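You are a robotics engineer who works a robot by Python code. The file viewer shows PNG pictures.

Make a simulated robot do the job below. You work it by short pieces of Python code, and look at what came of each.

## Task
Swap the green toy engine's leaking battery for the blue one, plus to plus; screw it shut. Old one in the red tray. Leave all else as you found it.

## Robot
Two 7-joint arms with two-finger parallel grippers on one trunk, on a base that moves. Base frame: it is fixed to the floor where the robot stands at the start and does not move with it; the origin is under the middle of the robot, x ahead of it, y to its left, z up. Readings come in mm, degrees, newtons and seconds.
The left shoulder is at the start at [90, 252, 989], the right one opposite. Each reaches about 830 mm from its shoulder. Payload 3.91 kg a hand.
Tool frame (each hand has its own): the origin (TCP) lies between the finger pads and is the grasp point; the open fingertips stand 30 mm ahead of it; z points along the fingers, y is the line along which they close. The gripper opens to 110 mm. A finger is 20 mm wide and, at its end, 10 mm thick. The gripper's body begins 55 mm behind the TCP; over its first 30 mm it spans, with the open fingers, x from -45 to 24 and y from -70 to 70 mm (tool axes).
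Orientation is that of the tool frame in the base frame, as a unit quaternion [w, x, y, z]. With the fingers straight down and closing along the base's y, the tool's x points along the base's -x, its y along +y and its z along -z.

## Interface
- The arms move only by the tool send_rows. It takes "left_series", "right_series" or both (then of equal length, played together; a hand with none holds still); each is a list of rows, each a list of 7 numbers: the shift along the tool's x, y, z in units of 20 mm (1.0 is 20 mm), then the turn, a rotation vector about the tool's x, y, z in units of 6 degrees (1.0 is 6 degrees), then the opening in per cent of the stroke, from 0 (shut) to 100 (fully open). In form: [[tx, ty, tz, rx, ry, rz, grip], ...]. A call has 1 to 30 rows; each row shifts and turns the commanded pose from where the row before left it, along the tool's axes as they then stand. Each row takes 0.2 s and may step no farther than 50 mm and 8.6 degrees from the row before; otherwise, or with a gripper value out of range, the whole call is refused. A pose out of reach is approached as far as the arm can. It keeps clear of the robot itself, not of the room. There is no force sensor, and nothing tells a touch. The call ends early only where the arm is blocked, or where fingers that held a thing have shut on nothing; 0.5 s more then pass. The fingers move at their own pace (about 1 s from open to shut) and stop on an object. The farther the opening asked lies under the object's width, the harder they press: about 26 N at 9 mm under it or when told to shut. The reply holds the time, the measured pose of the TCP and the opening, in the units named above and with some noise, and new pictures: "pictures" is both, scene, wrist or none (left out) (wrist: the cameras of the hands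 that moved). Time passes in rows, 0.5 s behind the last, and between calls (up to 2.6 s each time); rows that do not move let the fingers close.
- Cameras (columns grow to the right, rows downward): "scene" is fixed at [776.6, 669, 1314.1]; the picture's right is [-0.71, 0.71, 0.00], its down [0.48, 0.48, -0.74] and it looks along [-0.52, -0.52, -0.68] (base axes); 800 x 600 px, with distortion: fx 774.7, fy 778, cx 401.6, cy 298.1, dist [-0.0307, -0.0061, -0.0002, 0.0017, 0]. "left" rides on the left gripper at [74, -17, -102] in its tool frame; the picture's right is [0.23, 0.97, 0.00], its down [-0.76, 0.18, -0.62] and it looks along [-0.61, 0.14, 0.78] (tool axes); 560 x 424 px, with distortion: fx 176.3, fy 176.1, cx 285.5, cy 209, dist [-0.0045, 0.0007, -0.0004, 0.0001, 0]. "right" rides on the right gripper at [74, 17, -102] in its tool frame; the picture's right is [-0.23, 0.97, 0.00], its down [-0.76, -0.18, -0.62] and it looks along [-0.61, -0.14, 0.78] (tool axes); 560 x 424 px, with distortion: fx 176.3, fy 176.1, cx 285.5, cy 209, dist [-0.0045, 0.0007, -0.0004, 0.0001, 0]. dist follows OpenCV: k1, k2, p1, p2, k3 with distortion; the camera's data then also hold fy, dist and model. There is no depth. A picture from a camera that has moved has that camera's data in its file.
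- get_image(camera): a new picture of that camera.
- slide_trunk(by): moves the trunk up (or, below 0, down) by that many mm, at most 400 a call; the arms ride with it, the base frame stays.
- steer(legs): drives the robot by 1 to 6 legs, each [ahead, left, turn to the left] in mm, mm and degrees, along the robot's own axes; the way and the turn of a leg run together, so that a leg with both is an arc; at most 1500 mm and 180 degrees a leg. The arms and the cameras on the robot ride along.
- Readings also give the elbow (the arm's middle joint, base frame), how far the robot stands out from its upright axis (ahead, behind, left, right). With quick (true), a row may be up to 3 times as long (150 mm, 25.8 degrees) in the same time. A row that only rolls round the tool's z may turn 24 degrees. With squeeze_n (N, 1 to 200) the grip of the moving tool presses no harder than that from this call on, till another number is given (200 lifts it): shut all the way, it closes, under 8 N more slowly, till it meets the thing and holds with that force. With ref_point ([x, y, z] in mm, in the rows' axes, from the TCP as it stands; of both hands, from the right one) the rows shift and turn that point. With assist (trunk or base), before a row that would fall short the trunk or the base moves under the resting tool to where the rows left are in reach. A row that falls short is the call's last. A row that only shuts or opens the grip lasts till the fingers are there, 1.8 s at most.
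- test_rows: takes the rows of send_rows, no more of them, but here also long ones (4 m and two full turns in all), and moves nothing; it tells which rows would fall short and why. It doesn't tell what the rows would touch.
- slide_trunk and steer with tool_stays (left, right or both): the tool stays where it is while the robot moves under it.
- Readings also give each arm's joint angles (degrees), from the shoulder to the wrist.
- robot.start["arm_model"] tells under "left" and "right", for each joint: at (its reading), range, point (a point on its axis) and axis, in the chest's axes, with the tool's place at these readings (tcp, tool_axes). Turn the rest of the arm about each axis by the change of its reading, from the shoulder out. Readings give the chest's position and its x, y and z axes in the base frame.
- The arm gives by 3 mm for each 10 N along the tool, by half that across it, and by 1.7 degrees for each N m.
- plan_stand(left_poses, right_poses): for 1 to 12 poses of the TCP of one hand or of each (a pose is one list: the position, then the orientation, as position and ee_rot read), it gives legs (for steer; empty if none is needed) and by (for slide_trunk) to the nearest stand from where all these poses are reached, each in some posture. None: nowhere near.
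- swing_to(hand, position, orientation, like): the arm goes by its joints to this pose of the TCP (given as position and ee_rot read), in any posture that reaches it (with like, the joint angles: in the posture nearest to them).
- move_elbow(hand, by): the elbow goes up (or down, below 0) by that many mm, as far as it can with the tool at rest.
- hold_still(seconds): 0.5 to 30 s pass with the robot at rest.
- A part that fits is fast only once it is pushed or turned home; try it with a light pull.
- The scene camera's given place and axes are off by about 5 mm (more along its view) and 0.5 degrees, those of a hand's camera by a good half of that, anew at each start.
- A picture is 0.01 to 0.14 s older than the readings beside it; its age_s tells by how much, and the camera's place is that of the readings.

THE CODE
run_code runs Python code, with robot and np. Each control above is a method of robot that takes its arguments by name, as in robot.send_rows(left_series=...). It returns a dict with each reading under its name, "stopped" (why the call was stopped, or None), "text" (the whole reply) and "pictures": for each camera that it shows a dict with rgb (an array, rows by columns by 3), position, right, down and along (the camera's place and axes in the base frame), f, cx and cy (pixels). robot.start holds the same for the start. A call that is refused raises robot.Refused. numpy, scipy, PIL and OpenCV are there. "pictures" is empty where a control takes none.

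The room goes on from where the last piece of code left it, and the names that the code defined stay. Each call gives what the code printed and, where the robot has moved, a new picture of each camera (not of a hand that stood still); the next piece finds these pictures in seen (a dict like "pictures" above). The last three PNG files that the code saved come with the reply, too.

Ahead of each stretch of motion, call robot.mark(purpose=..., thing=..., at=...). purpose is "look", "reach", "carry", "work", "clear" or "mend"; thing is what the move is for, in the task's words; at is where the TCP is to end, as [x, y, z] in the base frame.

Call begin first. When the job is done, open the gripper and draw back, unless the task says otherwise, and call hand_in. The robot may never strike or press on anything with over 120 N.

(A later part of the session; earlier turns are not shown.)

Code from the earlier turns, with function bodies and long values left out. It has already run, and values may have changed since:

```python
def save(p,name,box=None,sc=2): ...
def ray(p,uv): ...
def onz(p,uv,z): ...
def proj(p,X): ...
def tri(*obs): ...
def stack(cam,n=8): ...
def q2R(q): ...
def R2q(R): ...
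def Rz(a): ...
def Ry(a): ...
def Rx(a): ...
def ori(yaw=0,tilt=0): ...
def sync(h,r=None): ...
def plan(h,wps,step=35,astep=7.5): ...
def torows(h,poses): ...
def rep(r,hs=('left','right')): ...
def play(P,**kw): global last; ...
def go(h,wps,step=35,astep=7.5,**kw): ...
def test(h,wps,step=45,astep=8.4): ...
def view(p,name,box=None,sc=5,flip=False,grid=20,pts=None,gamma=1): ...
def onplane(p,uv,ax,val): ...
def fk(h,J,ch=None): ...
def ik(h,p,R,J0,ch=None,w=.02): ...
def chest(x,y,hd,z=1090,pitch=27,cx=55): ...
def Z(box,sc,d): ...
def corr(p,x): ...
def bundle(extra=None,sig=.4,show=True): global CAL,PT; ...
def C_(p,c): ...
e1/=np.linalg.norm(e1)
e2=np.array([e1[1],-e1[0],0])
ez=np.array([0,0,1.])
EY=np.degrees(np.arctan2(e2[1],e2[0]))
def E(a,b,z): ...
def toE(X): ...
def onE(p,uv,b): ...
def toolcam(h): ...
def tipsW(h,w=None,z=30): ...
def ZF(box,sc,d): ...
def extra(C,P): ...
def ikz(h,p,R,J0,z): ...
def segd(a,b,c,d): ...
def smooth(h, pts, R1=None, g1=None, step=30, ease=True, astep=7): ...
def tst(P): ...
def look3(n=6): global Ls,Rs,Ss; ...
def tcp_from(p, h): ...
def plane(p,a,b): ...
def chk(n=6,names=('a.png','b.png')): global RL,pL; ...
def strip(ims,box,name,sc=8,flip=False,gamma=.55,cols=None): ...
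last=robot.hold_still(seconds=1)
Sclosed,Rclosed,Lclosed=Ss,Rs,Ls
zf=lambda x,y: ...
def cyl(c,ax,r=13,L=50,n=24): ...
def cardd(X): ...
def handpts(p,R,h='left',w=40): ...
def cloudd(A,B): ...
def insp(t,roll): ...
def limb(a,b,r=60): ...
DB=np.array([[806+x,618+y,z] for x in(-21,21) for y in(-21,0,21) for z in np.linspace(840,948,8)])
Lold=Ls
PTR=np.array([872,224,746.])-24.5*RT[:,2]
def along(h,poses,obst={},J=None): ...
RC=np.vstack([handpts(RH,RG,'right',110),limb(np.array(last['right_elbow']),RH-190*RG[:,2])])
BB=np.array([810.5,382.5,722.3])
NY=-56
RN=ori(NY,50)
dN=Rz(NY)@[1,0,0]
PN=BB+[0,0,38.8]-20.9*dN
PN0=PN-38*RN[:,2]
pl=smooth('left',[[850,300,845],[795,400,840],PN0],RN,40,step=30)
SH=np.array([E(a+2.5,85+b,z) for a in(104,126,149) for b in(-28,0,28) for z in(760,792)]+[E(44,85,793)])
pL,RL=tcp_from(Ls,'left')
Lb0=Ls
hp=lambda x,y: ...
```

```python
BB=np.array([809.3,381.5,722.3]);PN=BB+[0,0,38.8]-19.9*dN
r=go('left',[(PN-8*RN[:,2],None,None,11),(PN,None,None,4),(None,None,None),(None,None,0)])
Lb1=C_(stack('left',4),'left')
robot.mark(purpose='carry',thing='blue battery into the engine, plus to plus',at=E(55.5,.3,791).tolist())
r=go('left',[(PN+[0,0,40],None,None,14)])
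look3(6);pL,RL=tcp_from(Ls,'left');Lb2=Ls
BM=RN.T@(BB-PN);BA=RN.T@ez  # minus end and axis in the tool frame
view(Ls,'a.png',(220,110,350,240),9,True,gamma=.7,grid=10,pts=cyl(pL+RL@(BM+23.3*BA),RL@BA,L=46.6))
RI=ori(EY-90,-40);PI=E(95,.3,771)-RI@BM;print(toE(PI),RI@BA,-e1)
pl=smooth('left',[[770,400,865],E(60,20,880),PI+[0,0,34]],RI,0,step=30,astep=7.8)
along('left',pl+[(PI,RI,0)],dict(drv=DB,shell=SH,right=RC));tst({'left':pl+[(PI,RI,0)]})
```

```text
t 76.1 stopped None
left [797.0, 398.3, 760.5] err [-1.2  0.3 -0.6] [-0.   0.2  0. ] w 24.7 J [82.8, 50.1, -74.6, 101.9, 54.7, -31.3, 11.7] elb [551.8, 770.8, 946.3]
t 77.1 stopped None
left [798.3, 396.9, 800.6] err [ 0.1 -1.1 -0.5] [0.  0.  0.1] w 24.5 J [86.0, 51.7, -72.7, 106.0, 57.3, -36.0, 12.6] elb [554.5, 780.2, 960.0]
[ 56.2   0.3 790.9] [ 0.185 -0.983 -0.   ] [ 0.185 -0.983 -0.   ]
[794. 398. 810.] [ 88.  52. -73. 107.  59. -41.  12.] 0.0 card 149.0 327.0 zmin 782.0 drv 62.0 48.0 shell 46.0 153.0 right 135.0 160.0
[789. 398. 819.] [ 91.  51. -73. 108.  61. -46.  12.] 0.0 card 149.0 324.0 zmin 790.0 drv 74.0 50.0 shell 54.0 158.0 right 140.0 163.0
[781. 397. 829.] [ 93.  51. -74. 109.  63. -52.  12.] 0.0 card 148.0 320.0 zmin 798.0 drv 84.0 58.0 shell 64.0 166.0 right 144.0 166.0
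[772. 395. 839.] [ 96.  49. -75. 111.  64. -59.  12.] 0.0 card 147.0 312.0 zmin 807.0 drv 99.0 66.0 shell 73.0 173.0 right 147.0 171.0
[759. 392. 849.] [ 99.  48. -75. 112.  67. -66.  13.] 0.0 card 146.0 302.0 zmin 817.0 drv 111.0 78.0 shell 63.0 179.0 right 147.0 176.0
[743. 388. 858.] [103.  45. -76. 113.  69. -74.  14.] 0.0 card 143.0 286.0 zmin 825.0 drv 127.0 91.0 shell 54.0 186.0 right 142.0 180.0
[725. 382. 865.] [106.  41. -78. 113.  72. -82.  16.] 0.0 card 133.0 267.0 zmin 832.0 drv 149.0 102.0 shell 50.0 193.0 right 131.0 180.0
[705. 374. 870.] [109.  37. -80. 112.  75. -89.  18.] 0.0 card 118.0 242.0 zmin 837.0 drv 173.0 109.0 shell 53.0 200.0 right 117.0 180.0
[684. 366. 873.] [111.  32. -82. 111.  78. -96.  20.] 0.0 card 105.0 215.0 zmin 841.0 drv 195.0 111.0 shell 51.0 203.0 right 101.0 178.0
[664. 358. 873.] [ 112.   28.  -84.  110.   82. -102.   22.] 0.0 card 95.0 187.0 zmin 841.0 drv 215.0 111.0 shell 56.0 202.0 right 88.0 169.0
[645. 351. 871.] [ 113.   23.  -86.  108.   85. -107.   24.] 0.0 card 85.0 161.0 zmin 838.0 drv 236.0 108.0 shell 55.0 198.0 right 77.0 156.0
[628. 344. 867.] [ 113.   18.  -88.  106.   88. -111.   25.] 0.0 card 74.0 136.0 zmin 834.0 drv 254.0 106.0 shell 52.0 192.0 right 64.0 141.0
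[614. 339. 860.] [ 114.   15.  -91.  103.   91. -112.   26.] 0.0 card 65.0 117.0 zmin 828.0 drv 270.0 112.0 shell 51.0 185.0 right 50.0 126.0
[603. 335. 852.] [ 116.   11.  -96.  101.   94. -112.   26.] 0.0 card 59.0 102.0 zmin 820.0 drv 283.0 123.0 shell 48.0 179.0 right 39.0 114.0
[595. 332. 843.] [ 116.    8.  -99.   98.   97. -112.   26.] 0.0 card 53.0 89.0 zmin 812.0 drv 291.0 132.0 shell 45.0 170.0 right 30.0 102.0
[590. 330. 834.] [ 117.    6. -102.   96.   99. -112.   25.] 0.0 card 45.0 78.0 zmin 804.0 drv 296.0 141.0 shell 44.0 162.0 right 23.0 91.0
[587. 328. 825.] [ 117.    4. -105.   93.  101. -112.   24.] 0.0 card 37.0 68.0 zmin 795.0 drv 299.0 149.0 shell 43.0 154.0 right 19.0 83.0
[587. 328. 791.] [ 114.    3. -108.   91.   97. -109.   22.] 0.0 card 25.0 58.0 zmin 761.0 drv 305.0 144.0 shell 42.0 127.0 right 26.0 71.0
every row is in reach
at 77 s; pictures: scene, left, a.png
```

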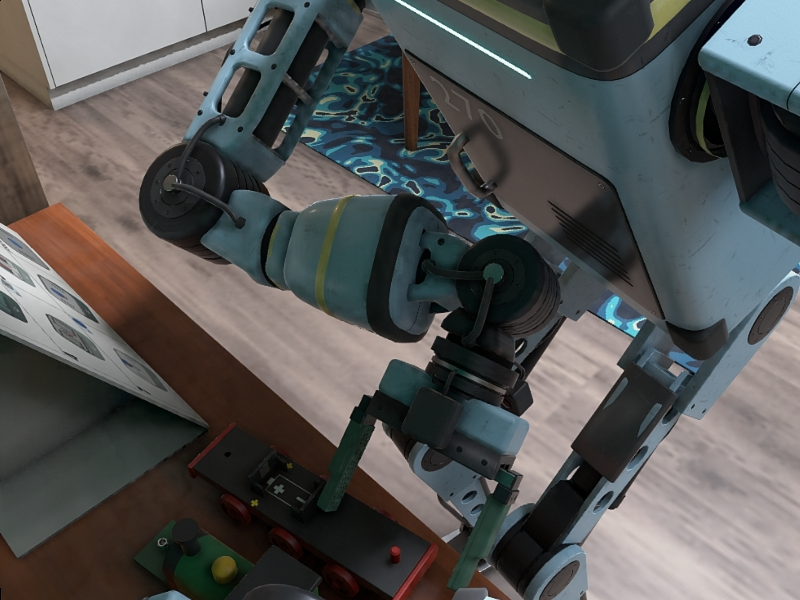

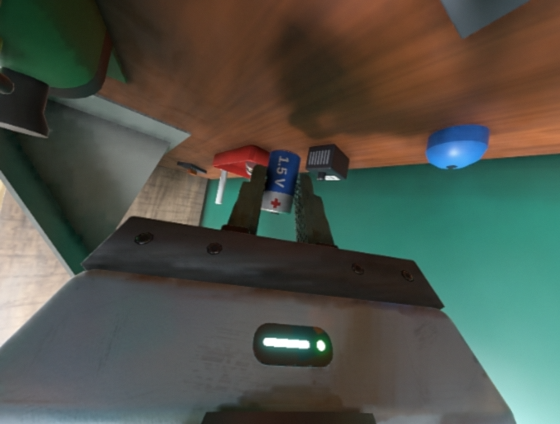

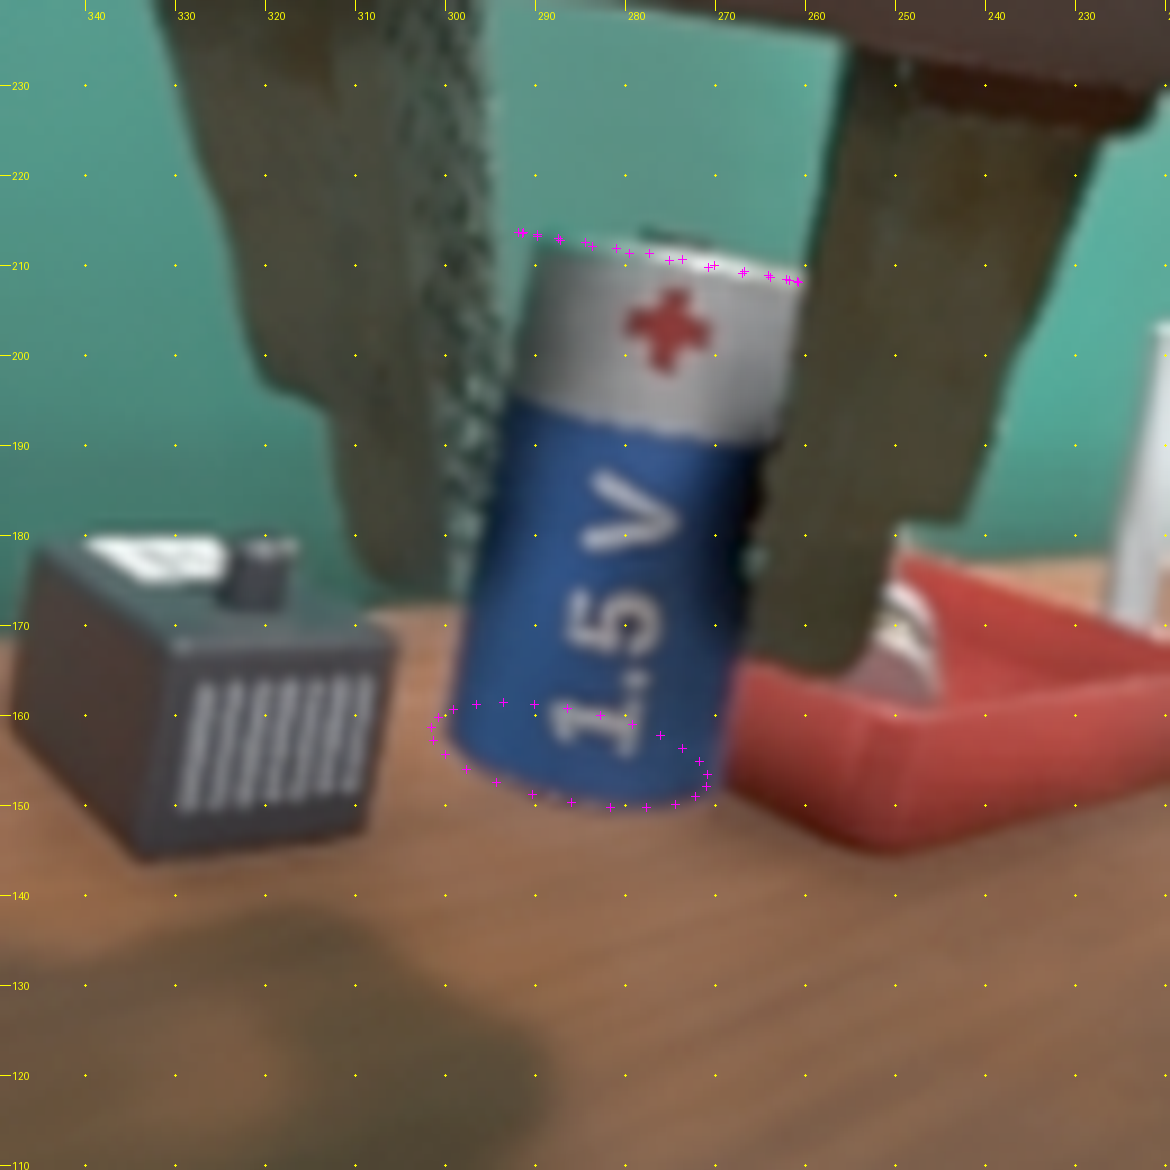

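```python
r=play({'left':pl+plan('left',[(None,None,None)])[:0]+[(PI+[0,0,26],RI,0)]});rep(last);print(last['chest position'])
def inschk():
    global pL,RL
    look3(6);pL,RL=tcp_from(Ls,'left');print('minus end',toE(pL+RL@BM),'axis',RL@BA@np.c_[e1,e2,ez])
    HP=[E(a,b,777) for a in(44.3,95.5) for b in(-15.5,16)]+[E(.4,.5,757.6)]
    view(Ls,'a.png',(230,120,340,240),10,False,gamma=.5,grid=10,pts=HP)
    view(Ss,'b.png',(205,410,345,540),9,False,gamma=.5)
    view(Rs,'c.png',(100,150,260,270),8,True,gamma=.6)
inschk()
```

```text
t 81.1 stopped None
left [586.6, 330.4, 816.9] err [0.  2.2 0. ] [-0.1  0.2  0. ] w 24.5 J [124.3, 0.7, -114.8, 93.0, 107.4, -102.3, 21.2] elb [640.3, 489.9, 1089.0]
t 81.1 stopped None
left [586.6, 330.4, 816.9] err [0.  2.2 0. ] [-0.1  0.2  0. ] w 24.5 J [124.3, 0.7, -114.8, 93.0, 107.4, -102.3, 21.2] elb [640.3, 489.9, 1089.0]
right [542.3, 432.1, 785.0] err [ 0.1 -0.5  1.5] [ 0.1 -0.  -0.2] w 110.1 J [82.6, -8.5, -102.2, 111.3, 1.8, -102.7, 89.1] elb [479.3, 109.4, 877.0]
[250.8, 333.8, 1093.2]
minus end [ 96.6   0.4 796.8] axis [-1.     0.002  0.003]
at 81 s; pictures: scene, left, a.png, b.png, c.png
```

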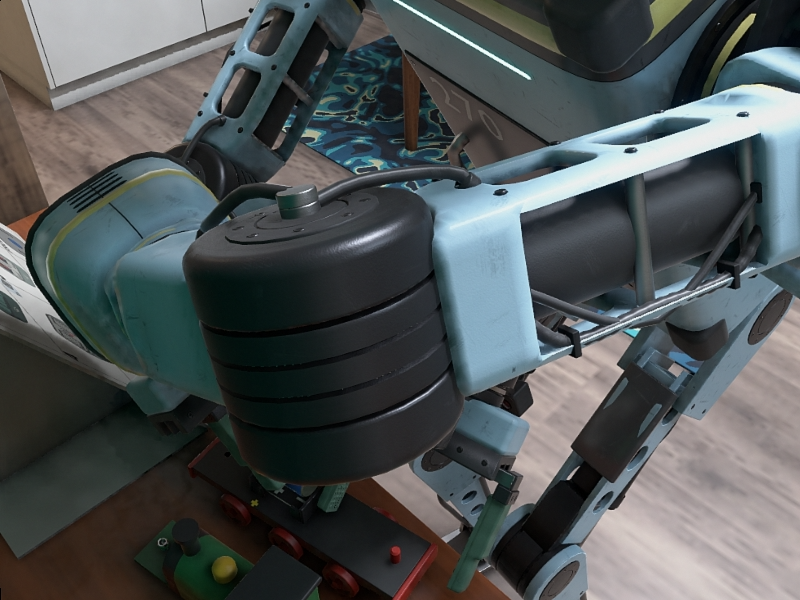

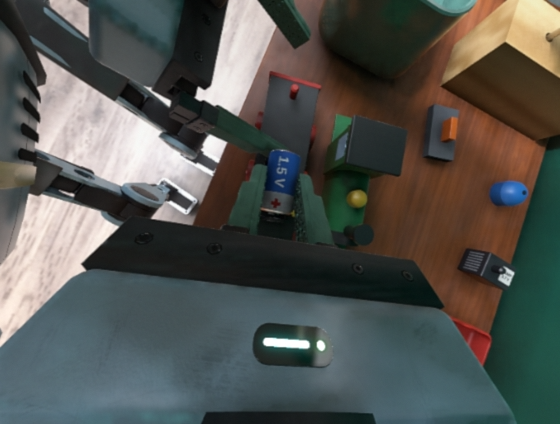

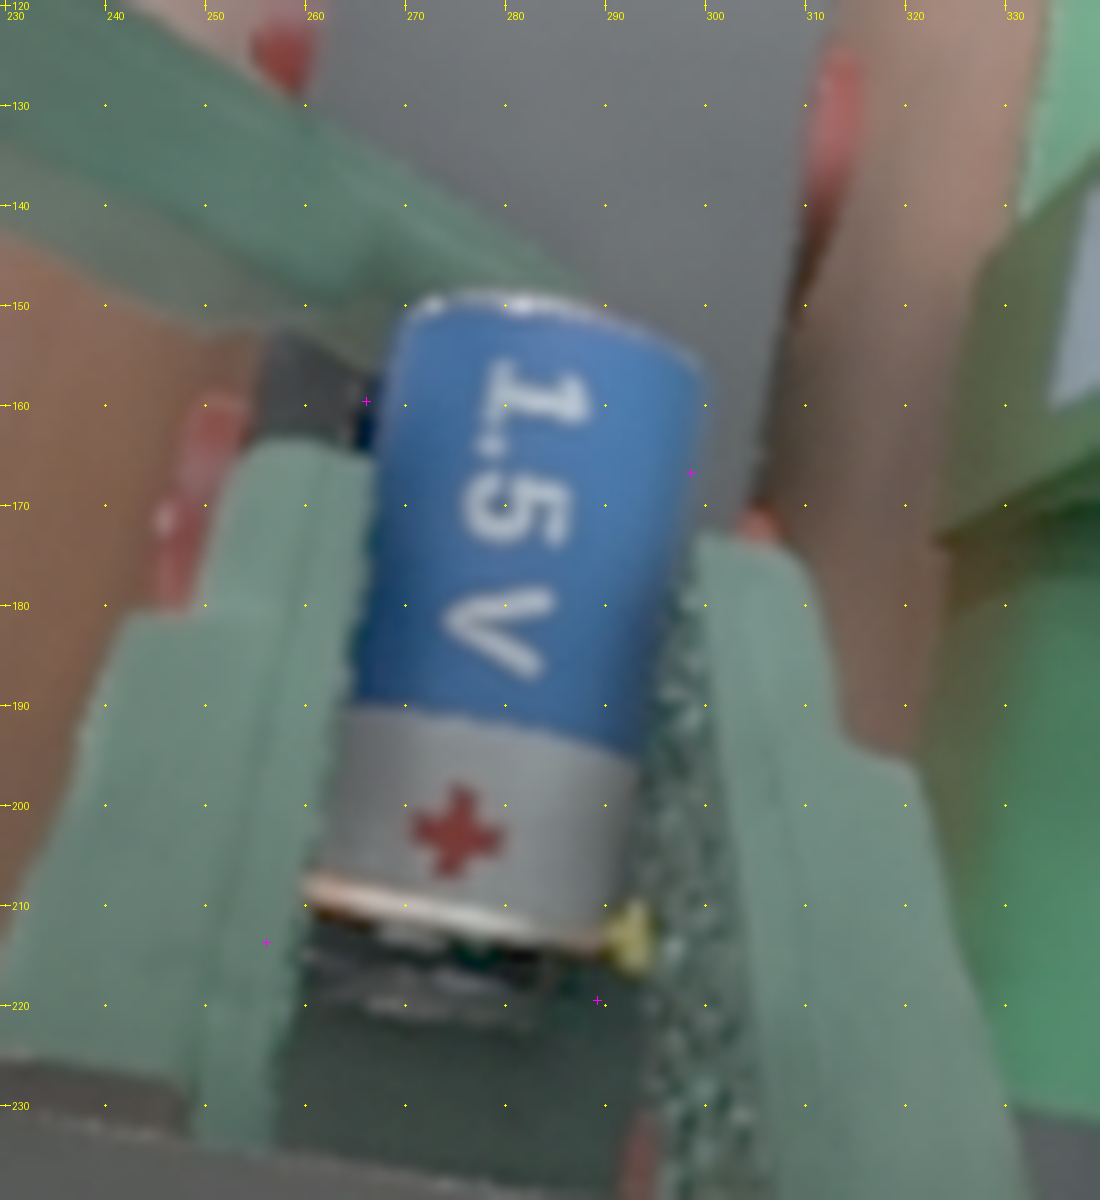

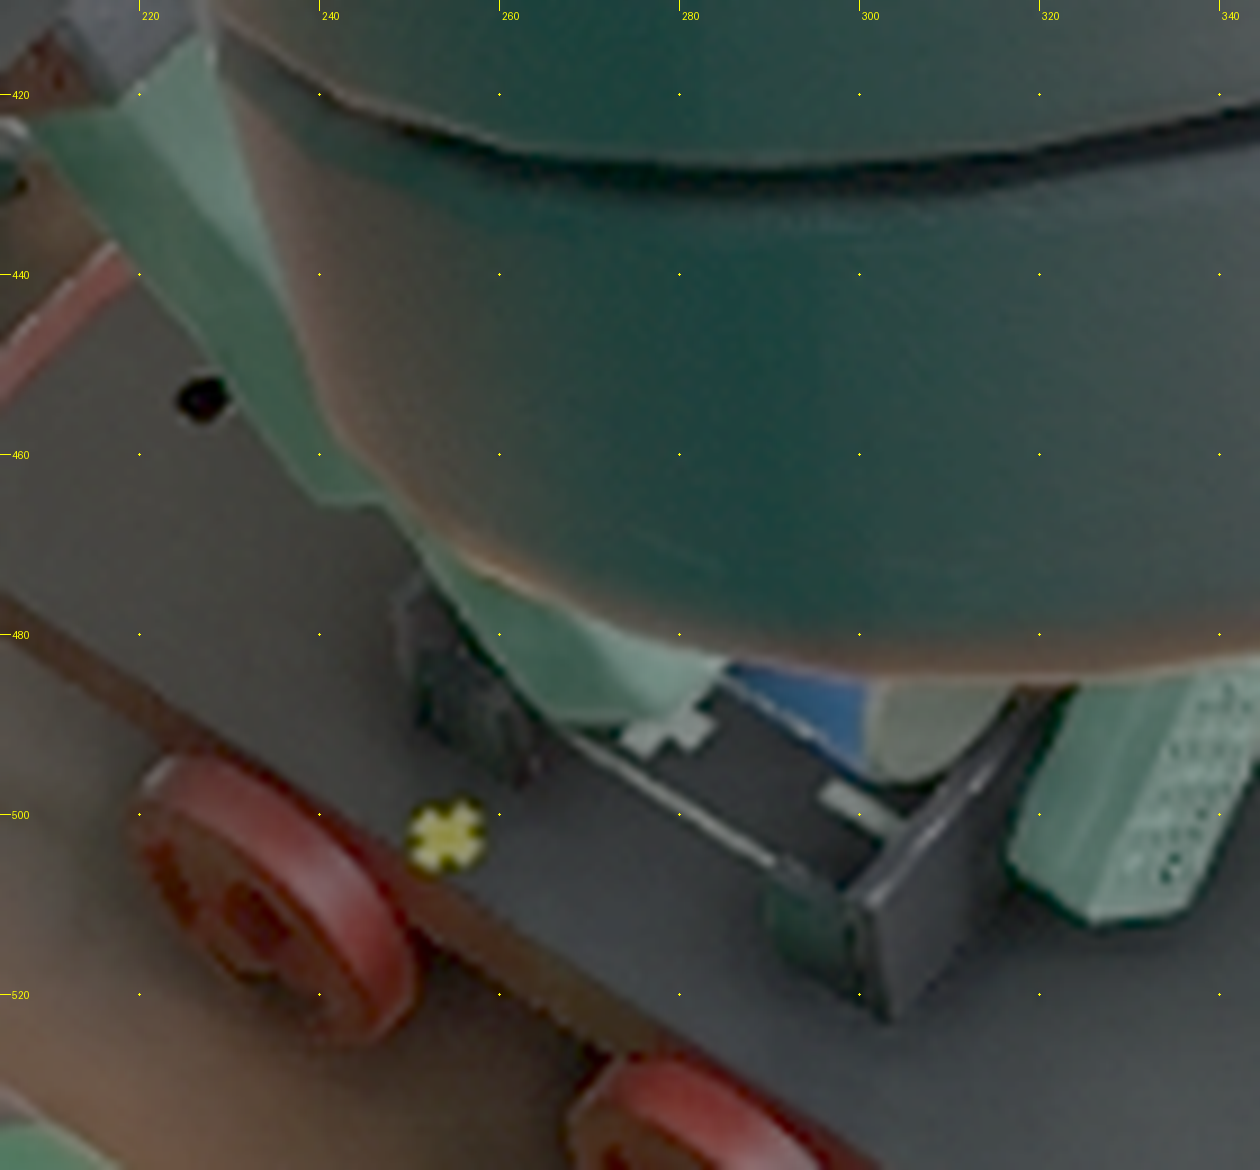

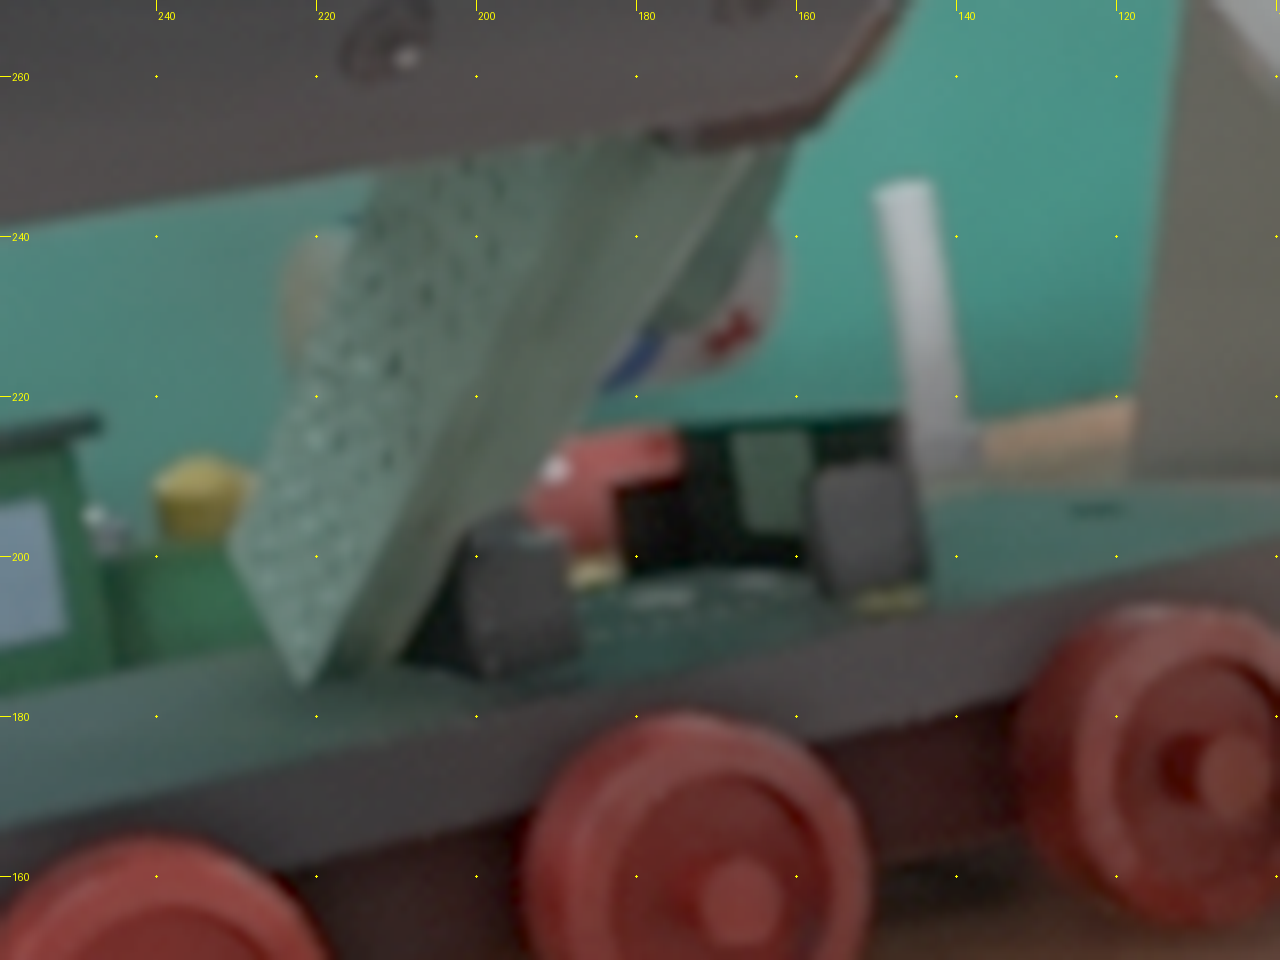

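```python
print('nub',toE(onz(Ls,(274.3,213.6),799)),'rim',toE(onz(Ls,(275,211.7),808)),'wall in',toE(onz(Ls,(273,216.7),777)),'wall out',toE(onz(Ls,(273,220.7),777)))
print('sides',toE(onz(Ls,(260.3,207),797)),toE(onz(Ls,(290,212.5),799)),toE(onz(Ls,(268.7,155),797)),toE(onz(Ls,(299.7,158),799)),'plus mark',toE(onz(Ls,(293,213),757.6)))
c_=cyl(E(96.6-23.75,.2,796.8),e1,L=47.5,r=12.8)
view(Ss,'b.png',(280,470,335,525),16,False,gamma=.5,pts=c_+[E(96.1,b,777) for b in(-15,0,16)],grid=0)
view(Rs,'c.png',(140,195,240,255),14,True,gamma=.6,pts=c_+[E(44.9,b,777) for b in(-15,0,16)]+[E(42.2,-15.3,777)],grid=0)
```

```text
nub [ 47.6  -1.  799. ] rim [ 49.2  -1.6 808. ] wall in [ 44.3   0.3 777. ] wall out [ 40.6   1.  777. ]
sides [ 50.8 -13.  797. ] [ 50.7  11.6 799. ] [ 94.1 -14.  797. ] [ 96.8  11.6 799. ] plus mark [ 51.3  22.3 757.6]
at 81 s; pictures: b.png, c.png
```

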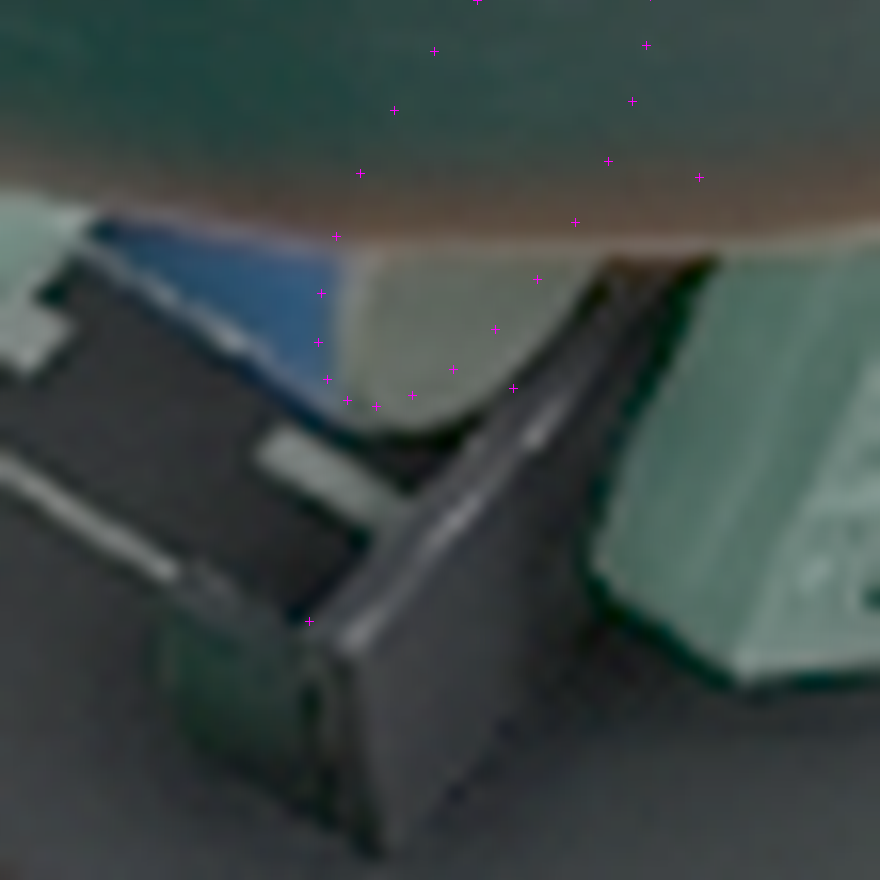

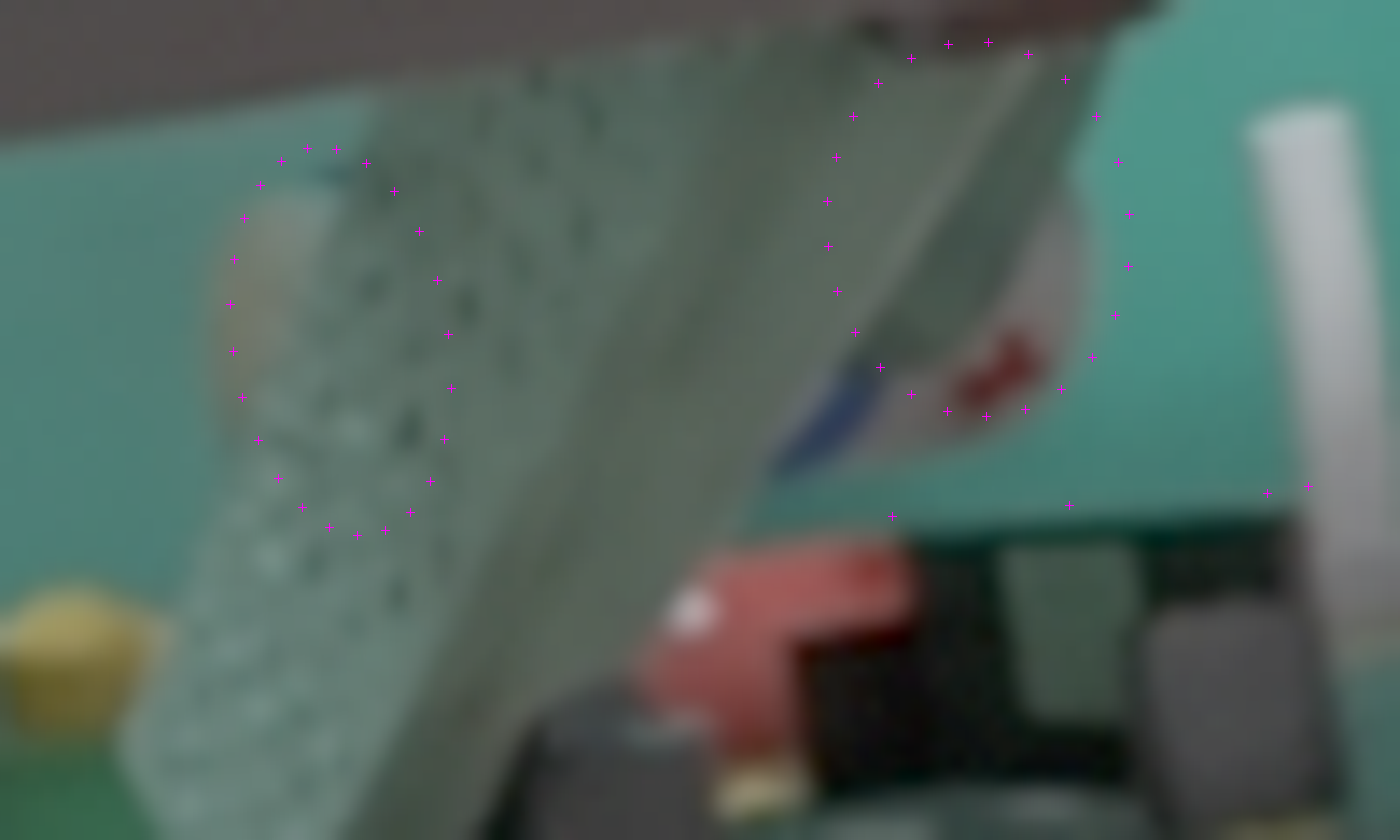

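```python
PI2=PI-2.6*e1+.7*e2
r=go('left',[(PI2+[0,0,23],None,None,2),(PI2+[0,0,20.5],None,None,2.5)])
inschk()
```

```text
t 82.2 stopped None
left [587.3, 326.1, 812.4] err [-0.4  0.3  1. ] [-0.2  0.1 -0.1] w 24.5 J [123.7, 0.2, -115.0, 91.9, 106.9, -102.2, 20.9] elb [639.4, 485.5, 1085.4]
minus end [ 92.7   2.  792.3] axis [-1.     0.001  0.003]
at 82 s; pictures: scene, left, a.png, b.png, c.png
```

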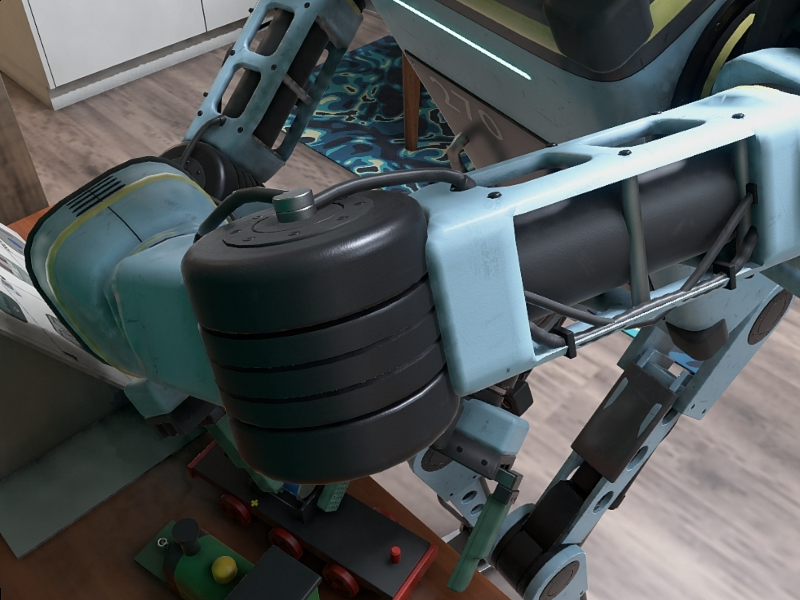

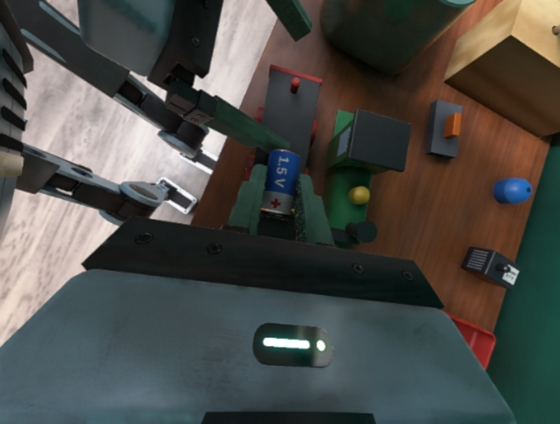

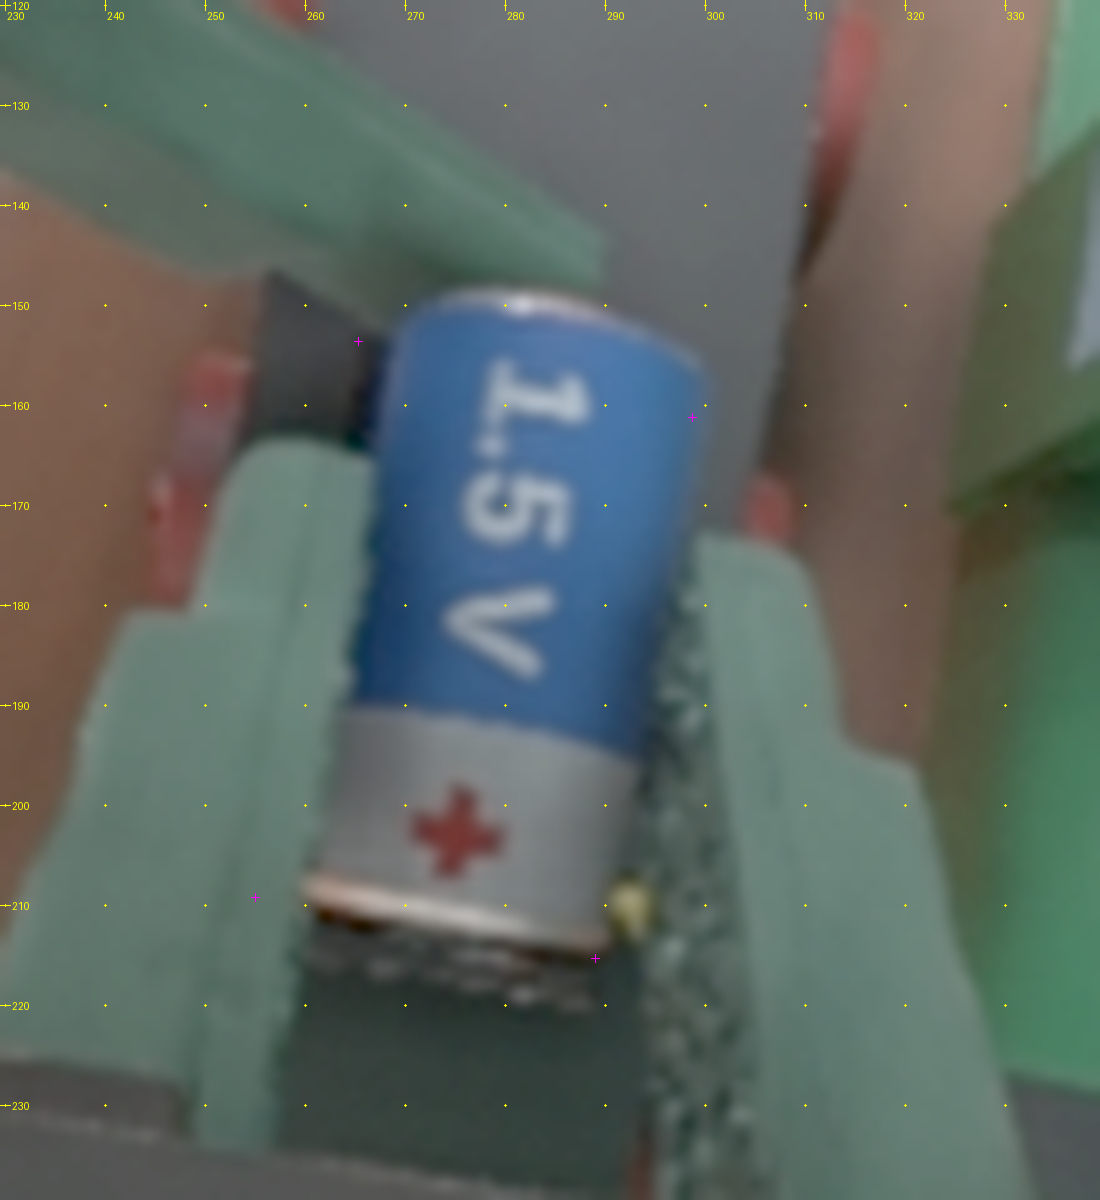

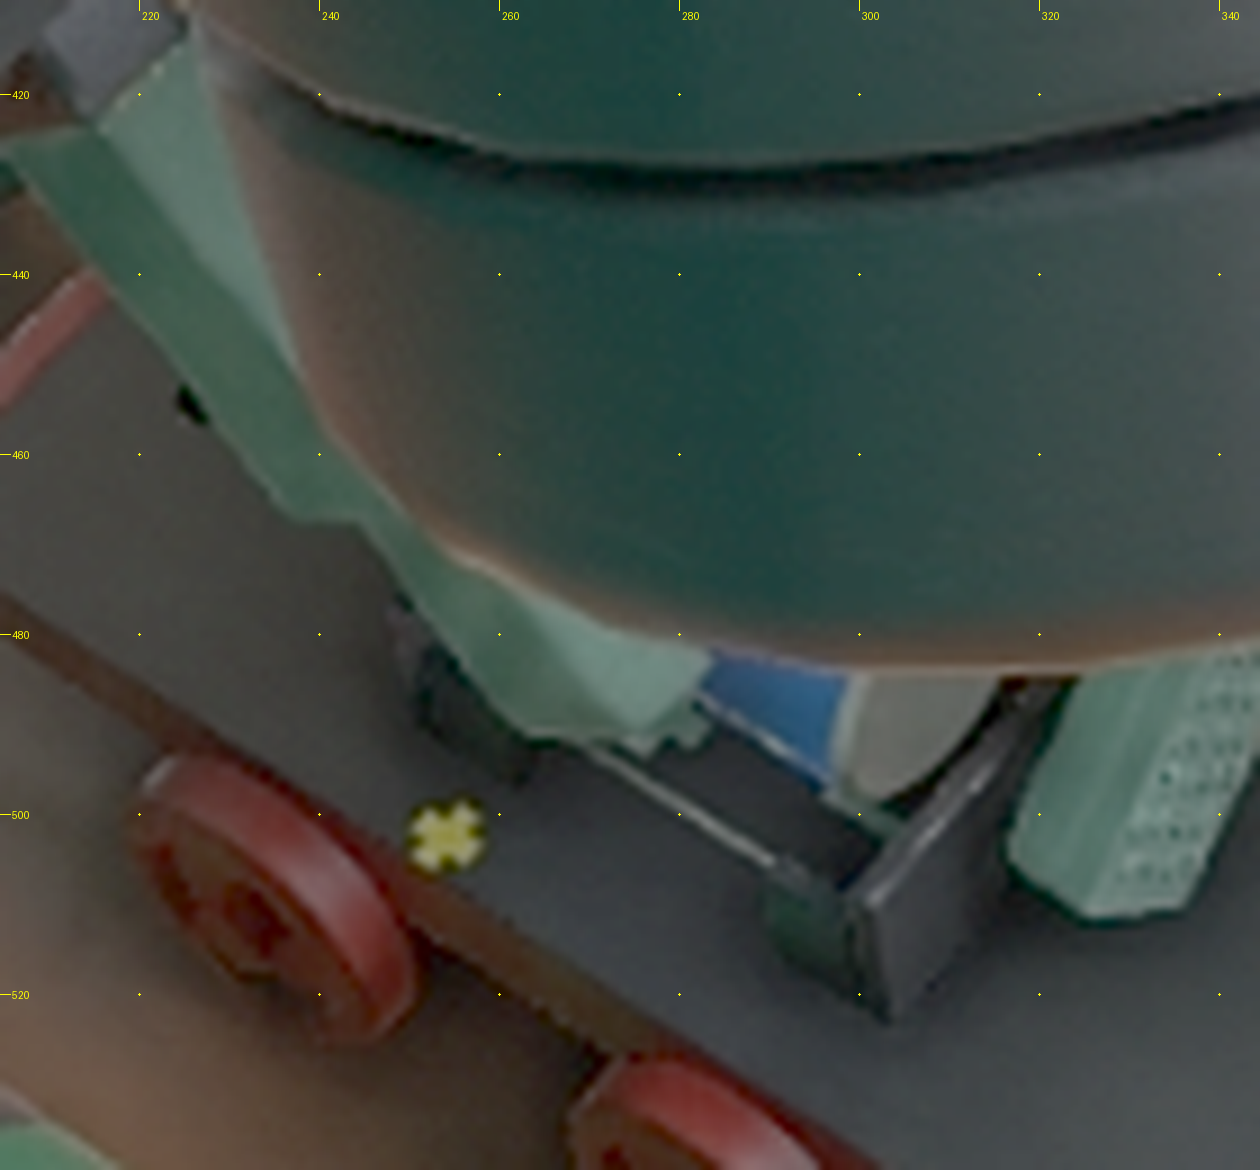

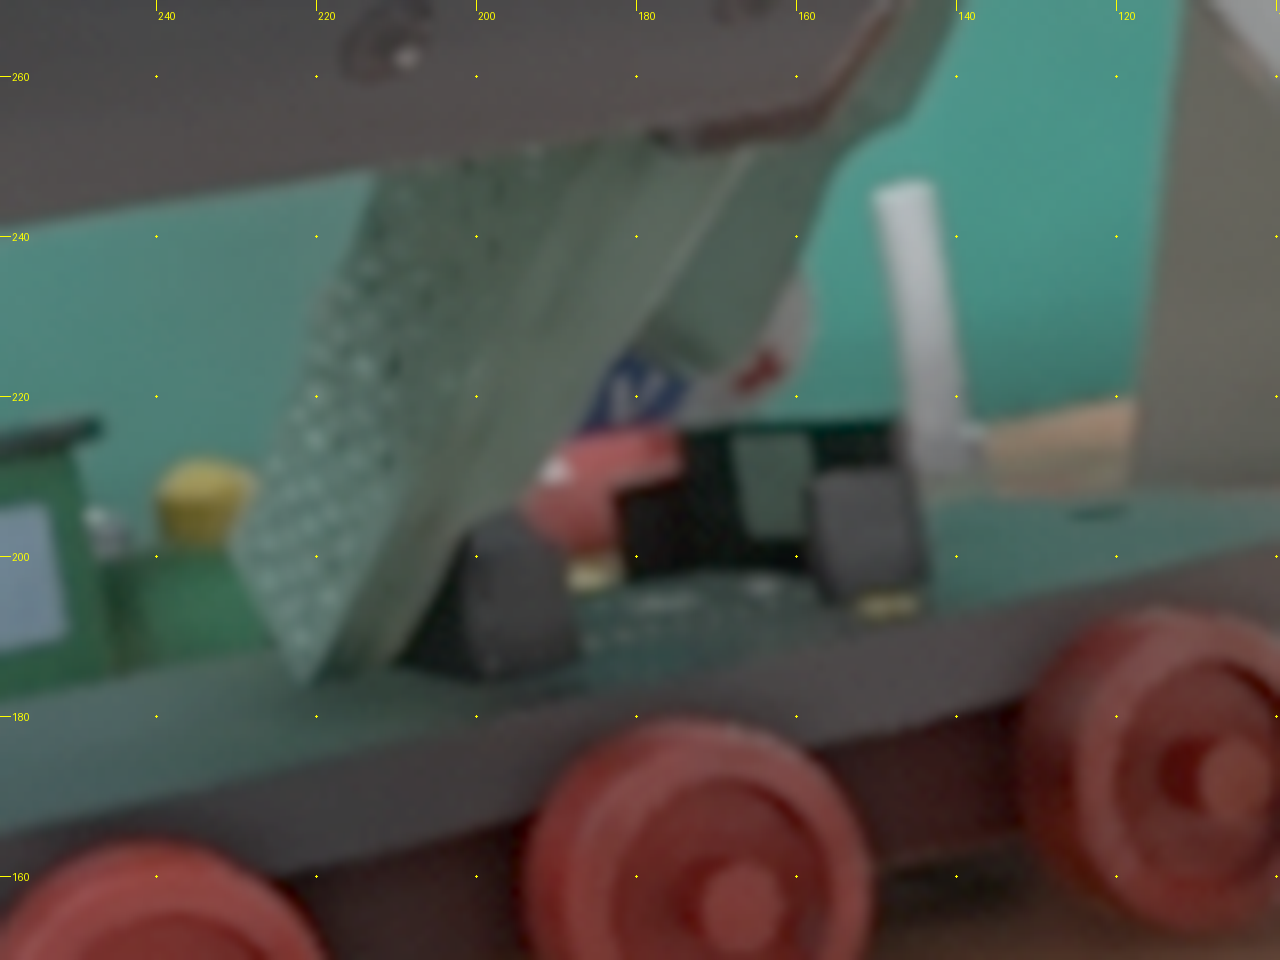

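```python
PI3=PI2+.7*e1
r=go('left',[(PI2+[0,0,16],None,None,2.5),(PI3+[0,0,10],None,None,3)])
inschk()
```

```text
t 83.5 stopped None
left [587.0, 326.3, 802.7] err [-0.6 -0.2  1.8] [-0.2  0.1  0.1] w 24.5 J [122.7, 0.0, -115.5, 91.4, 106.0, -101.6, 20.9] elb [638.1, 485.2, 1080.9]
minus end [ 93.6  -0.2 781.6] axis [-1.     0.     0.002]
at 84 s; pictures: scene, left, a.png, b.png, c.png
```

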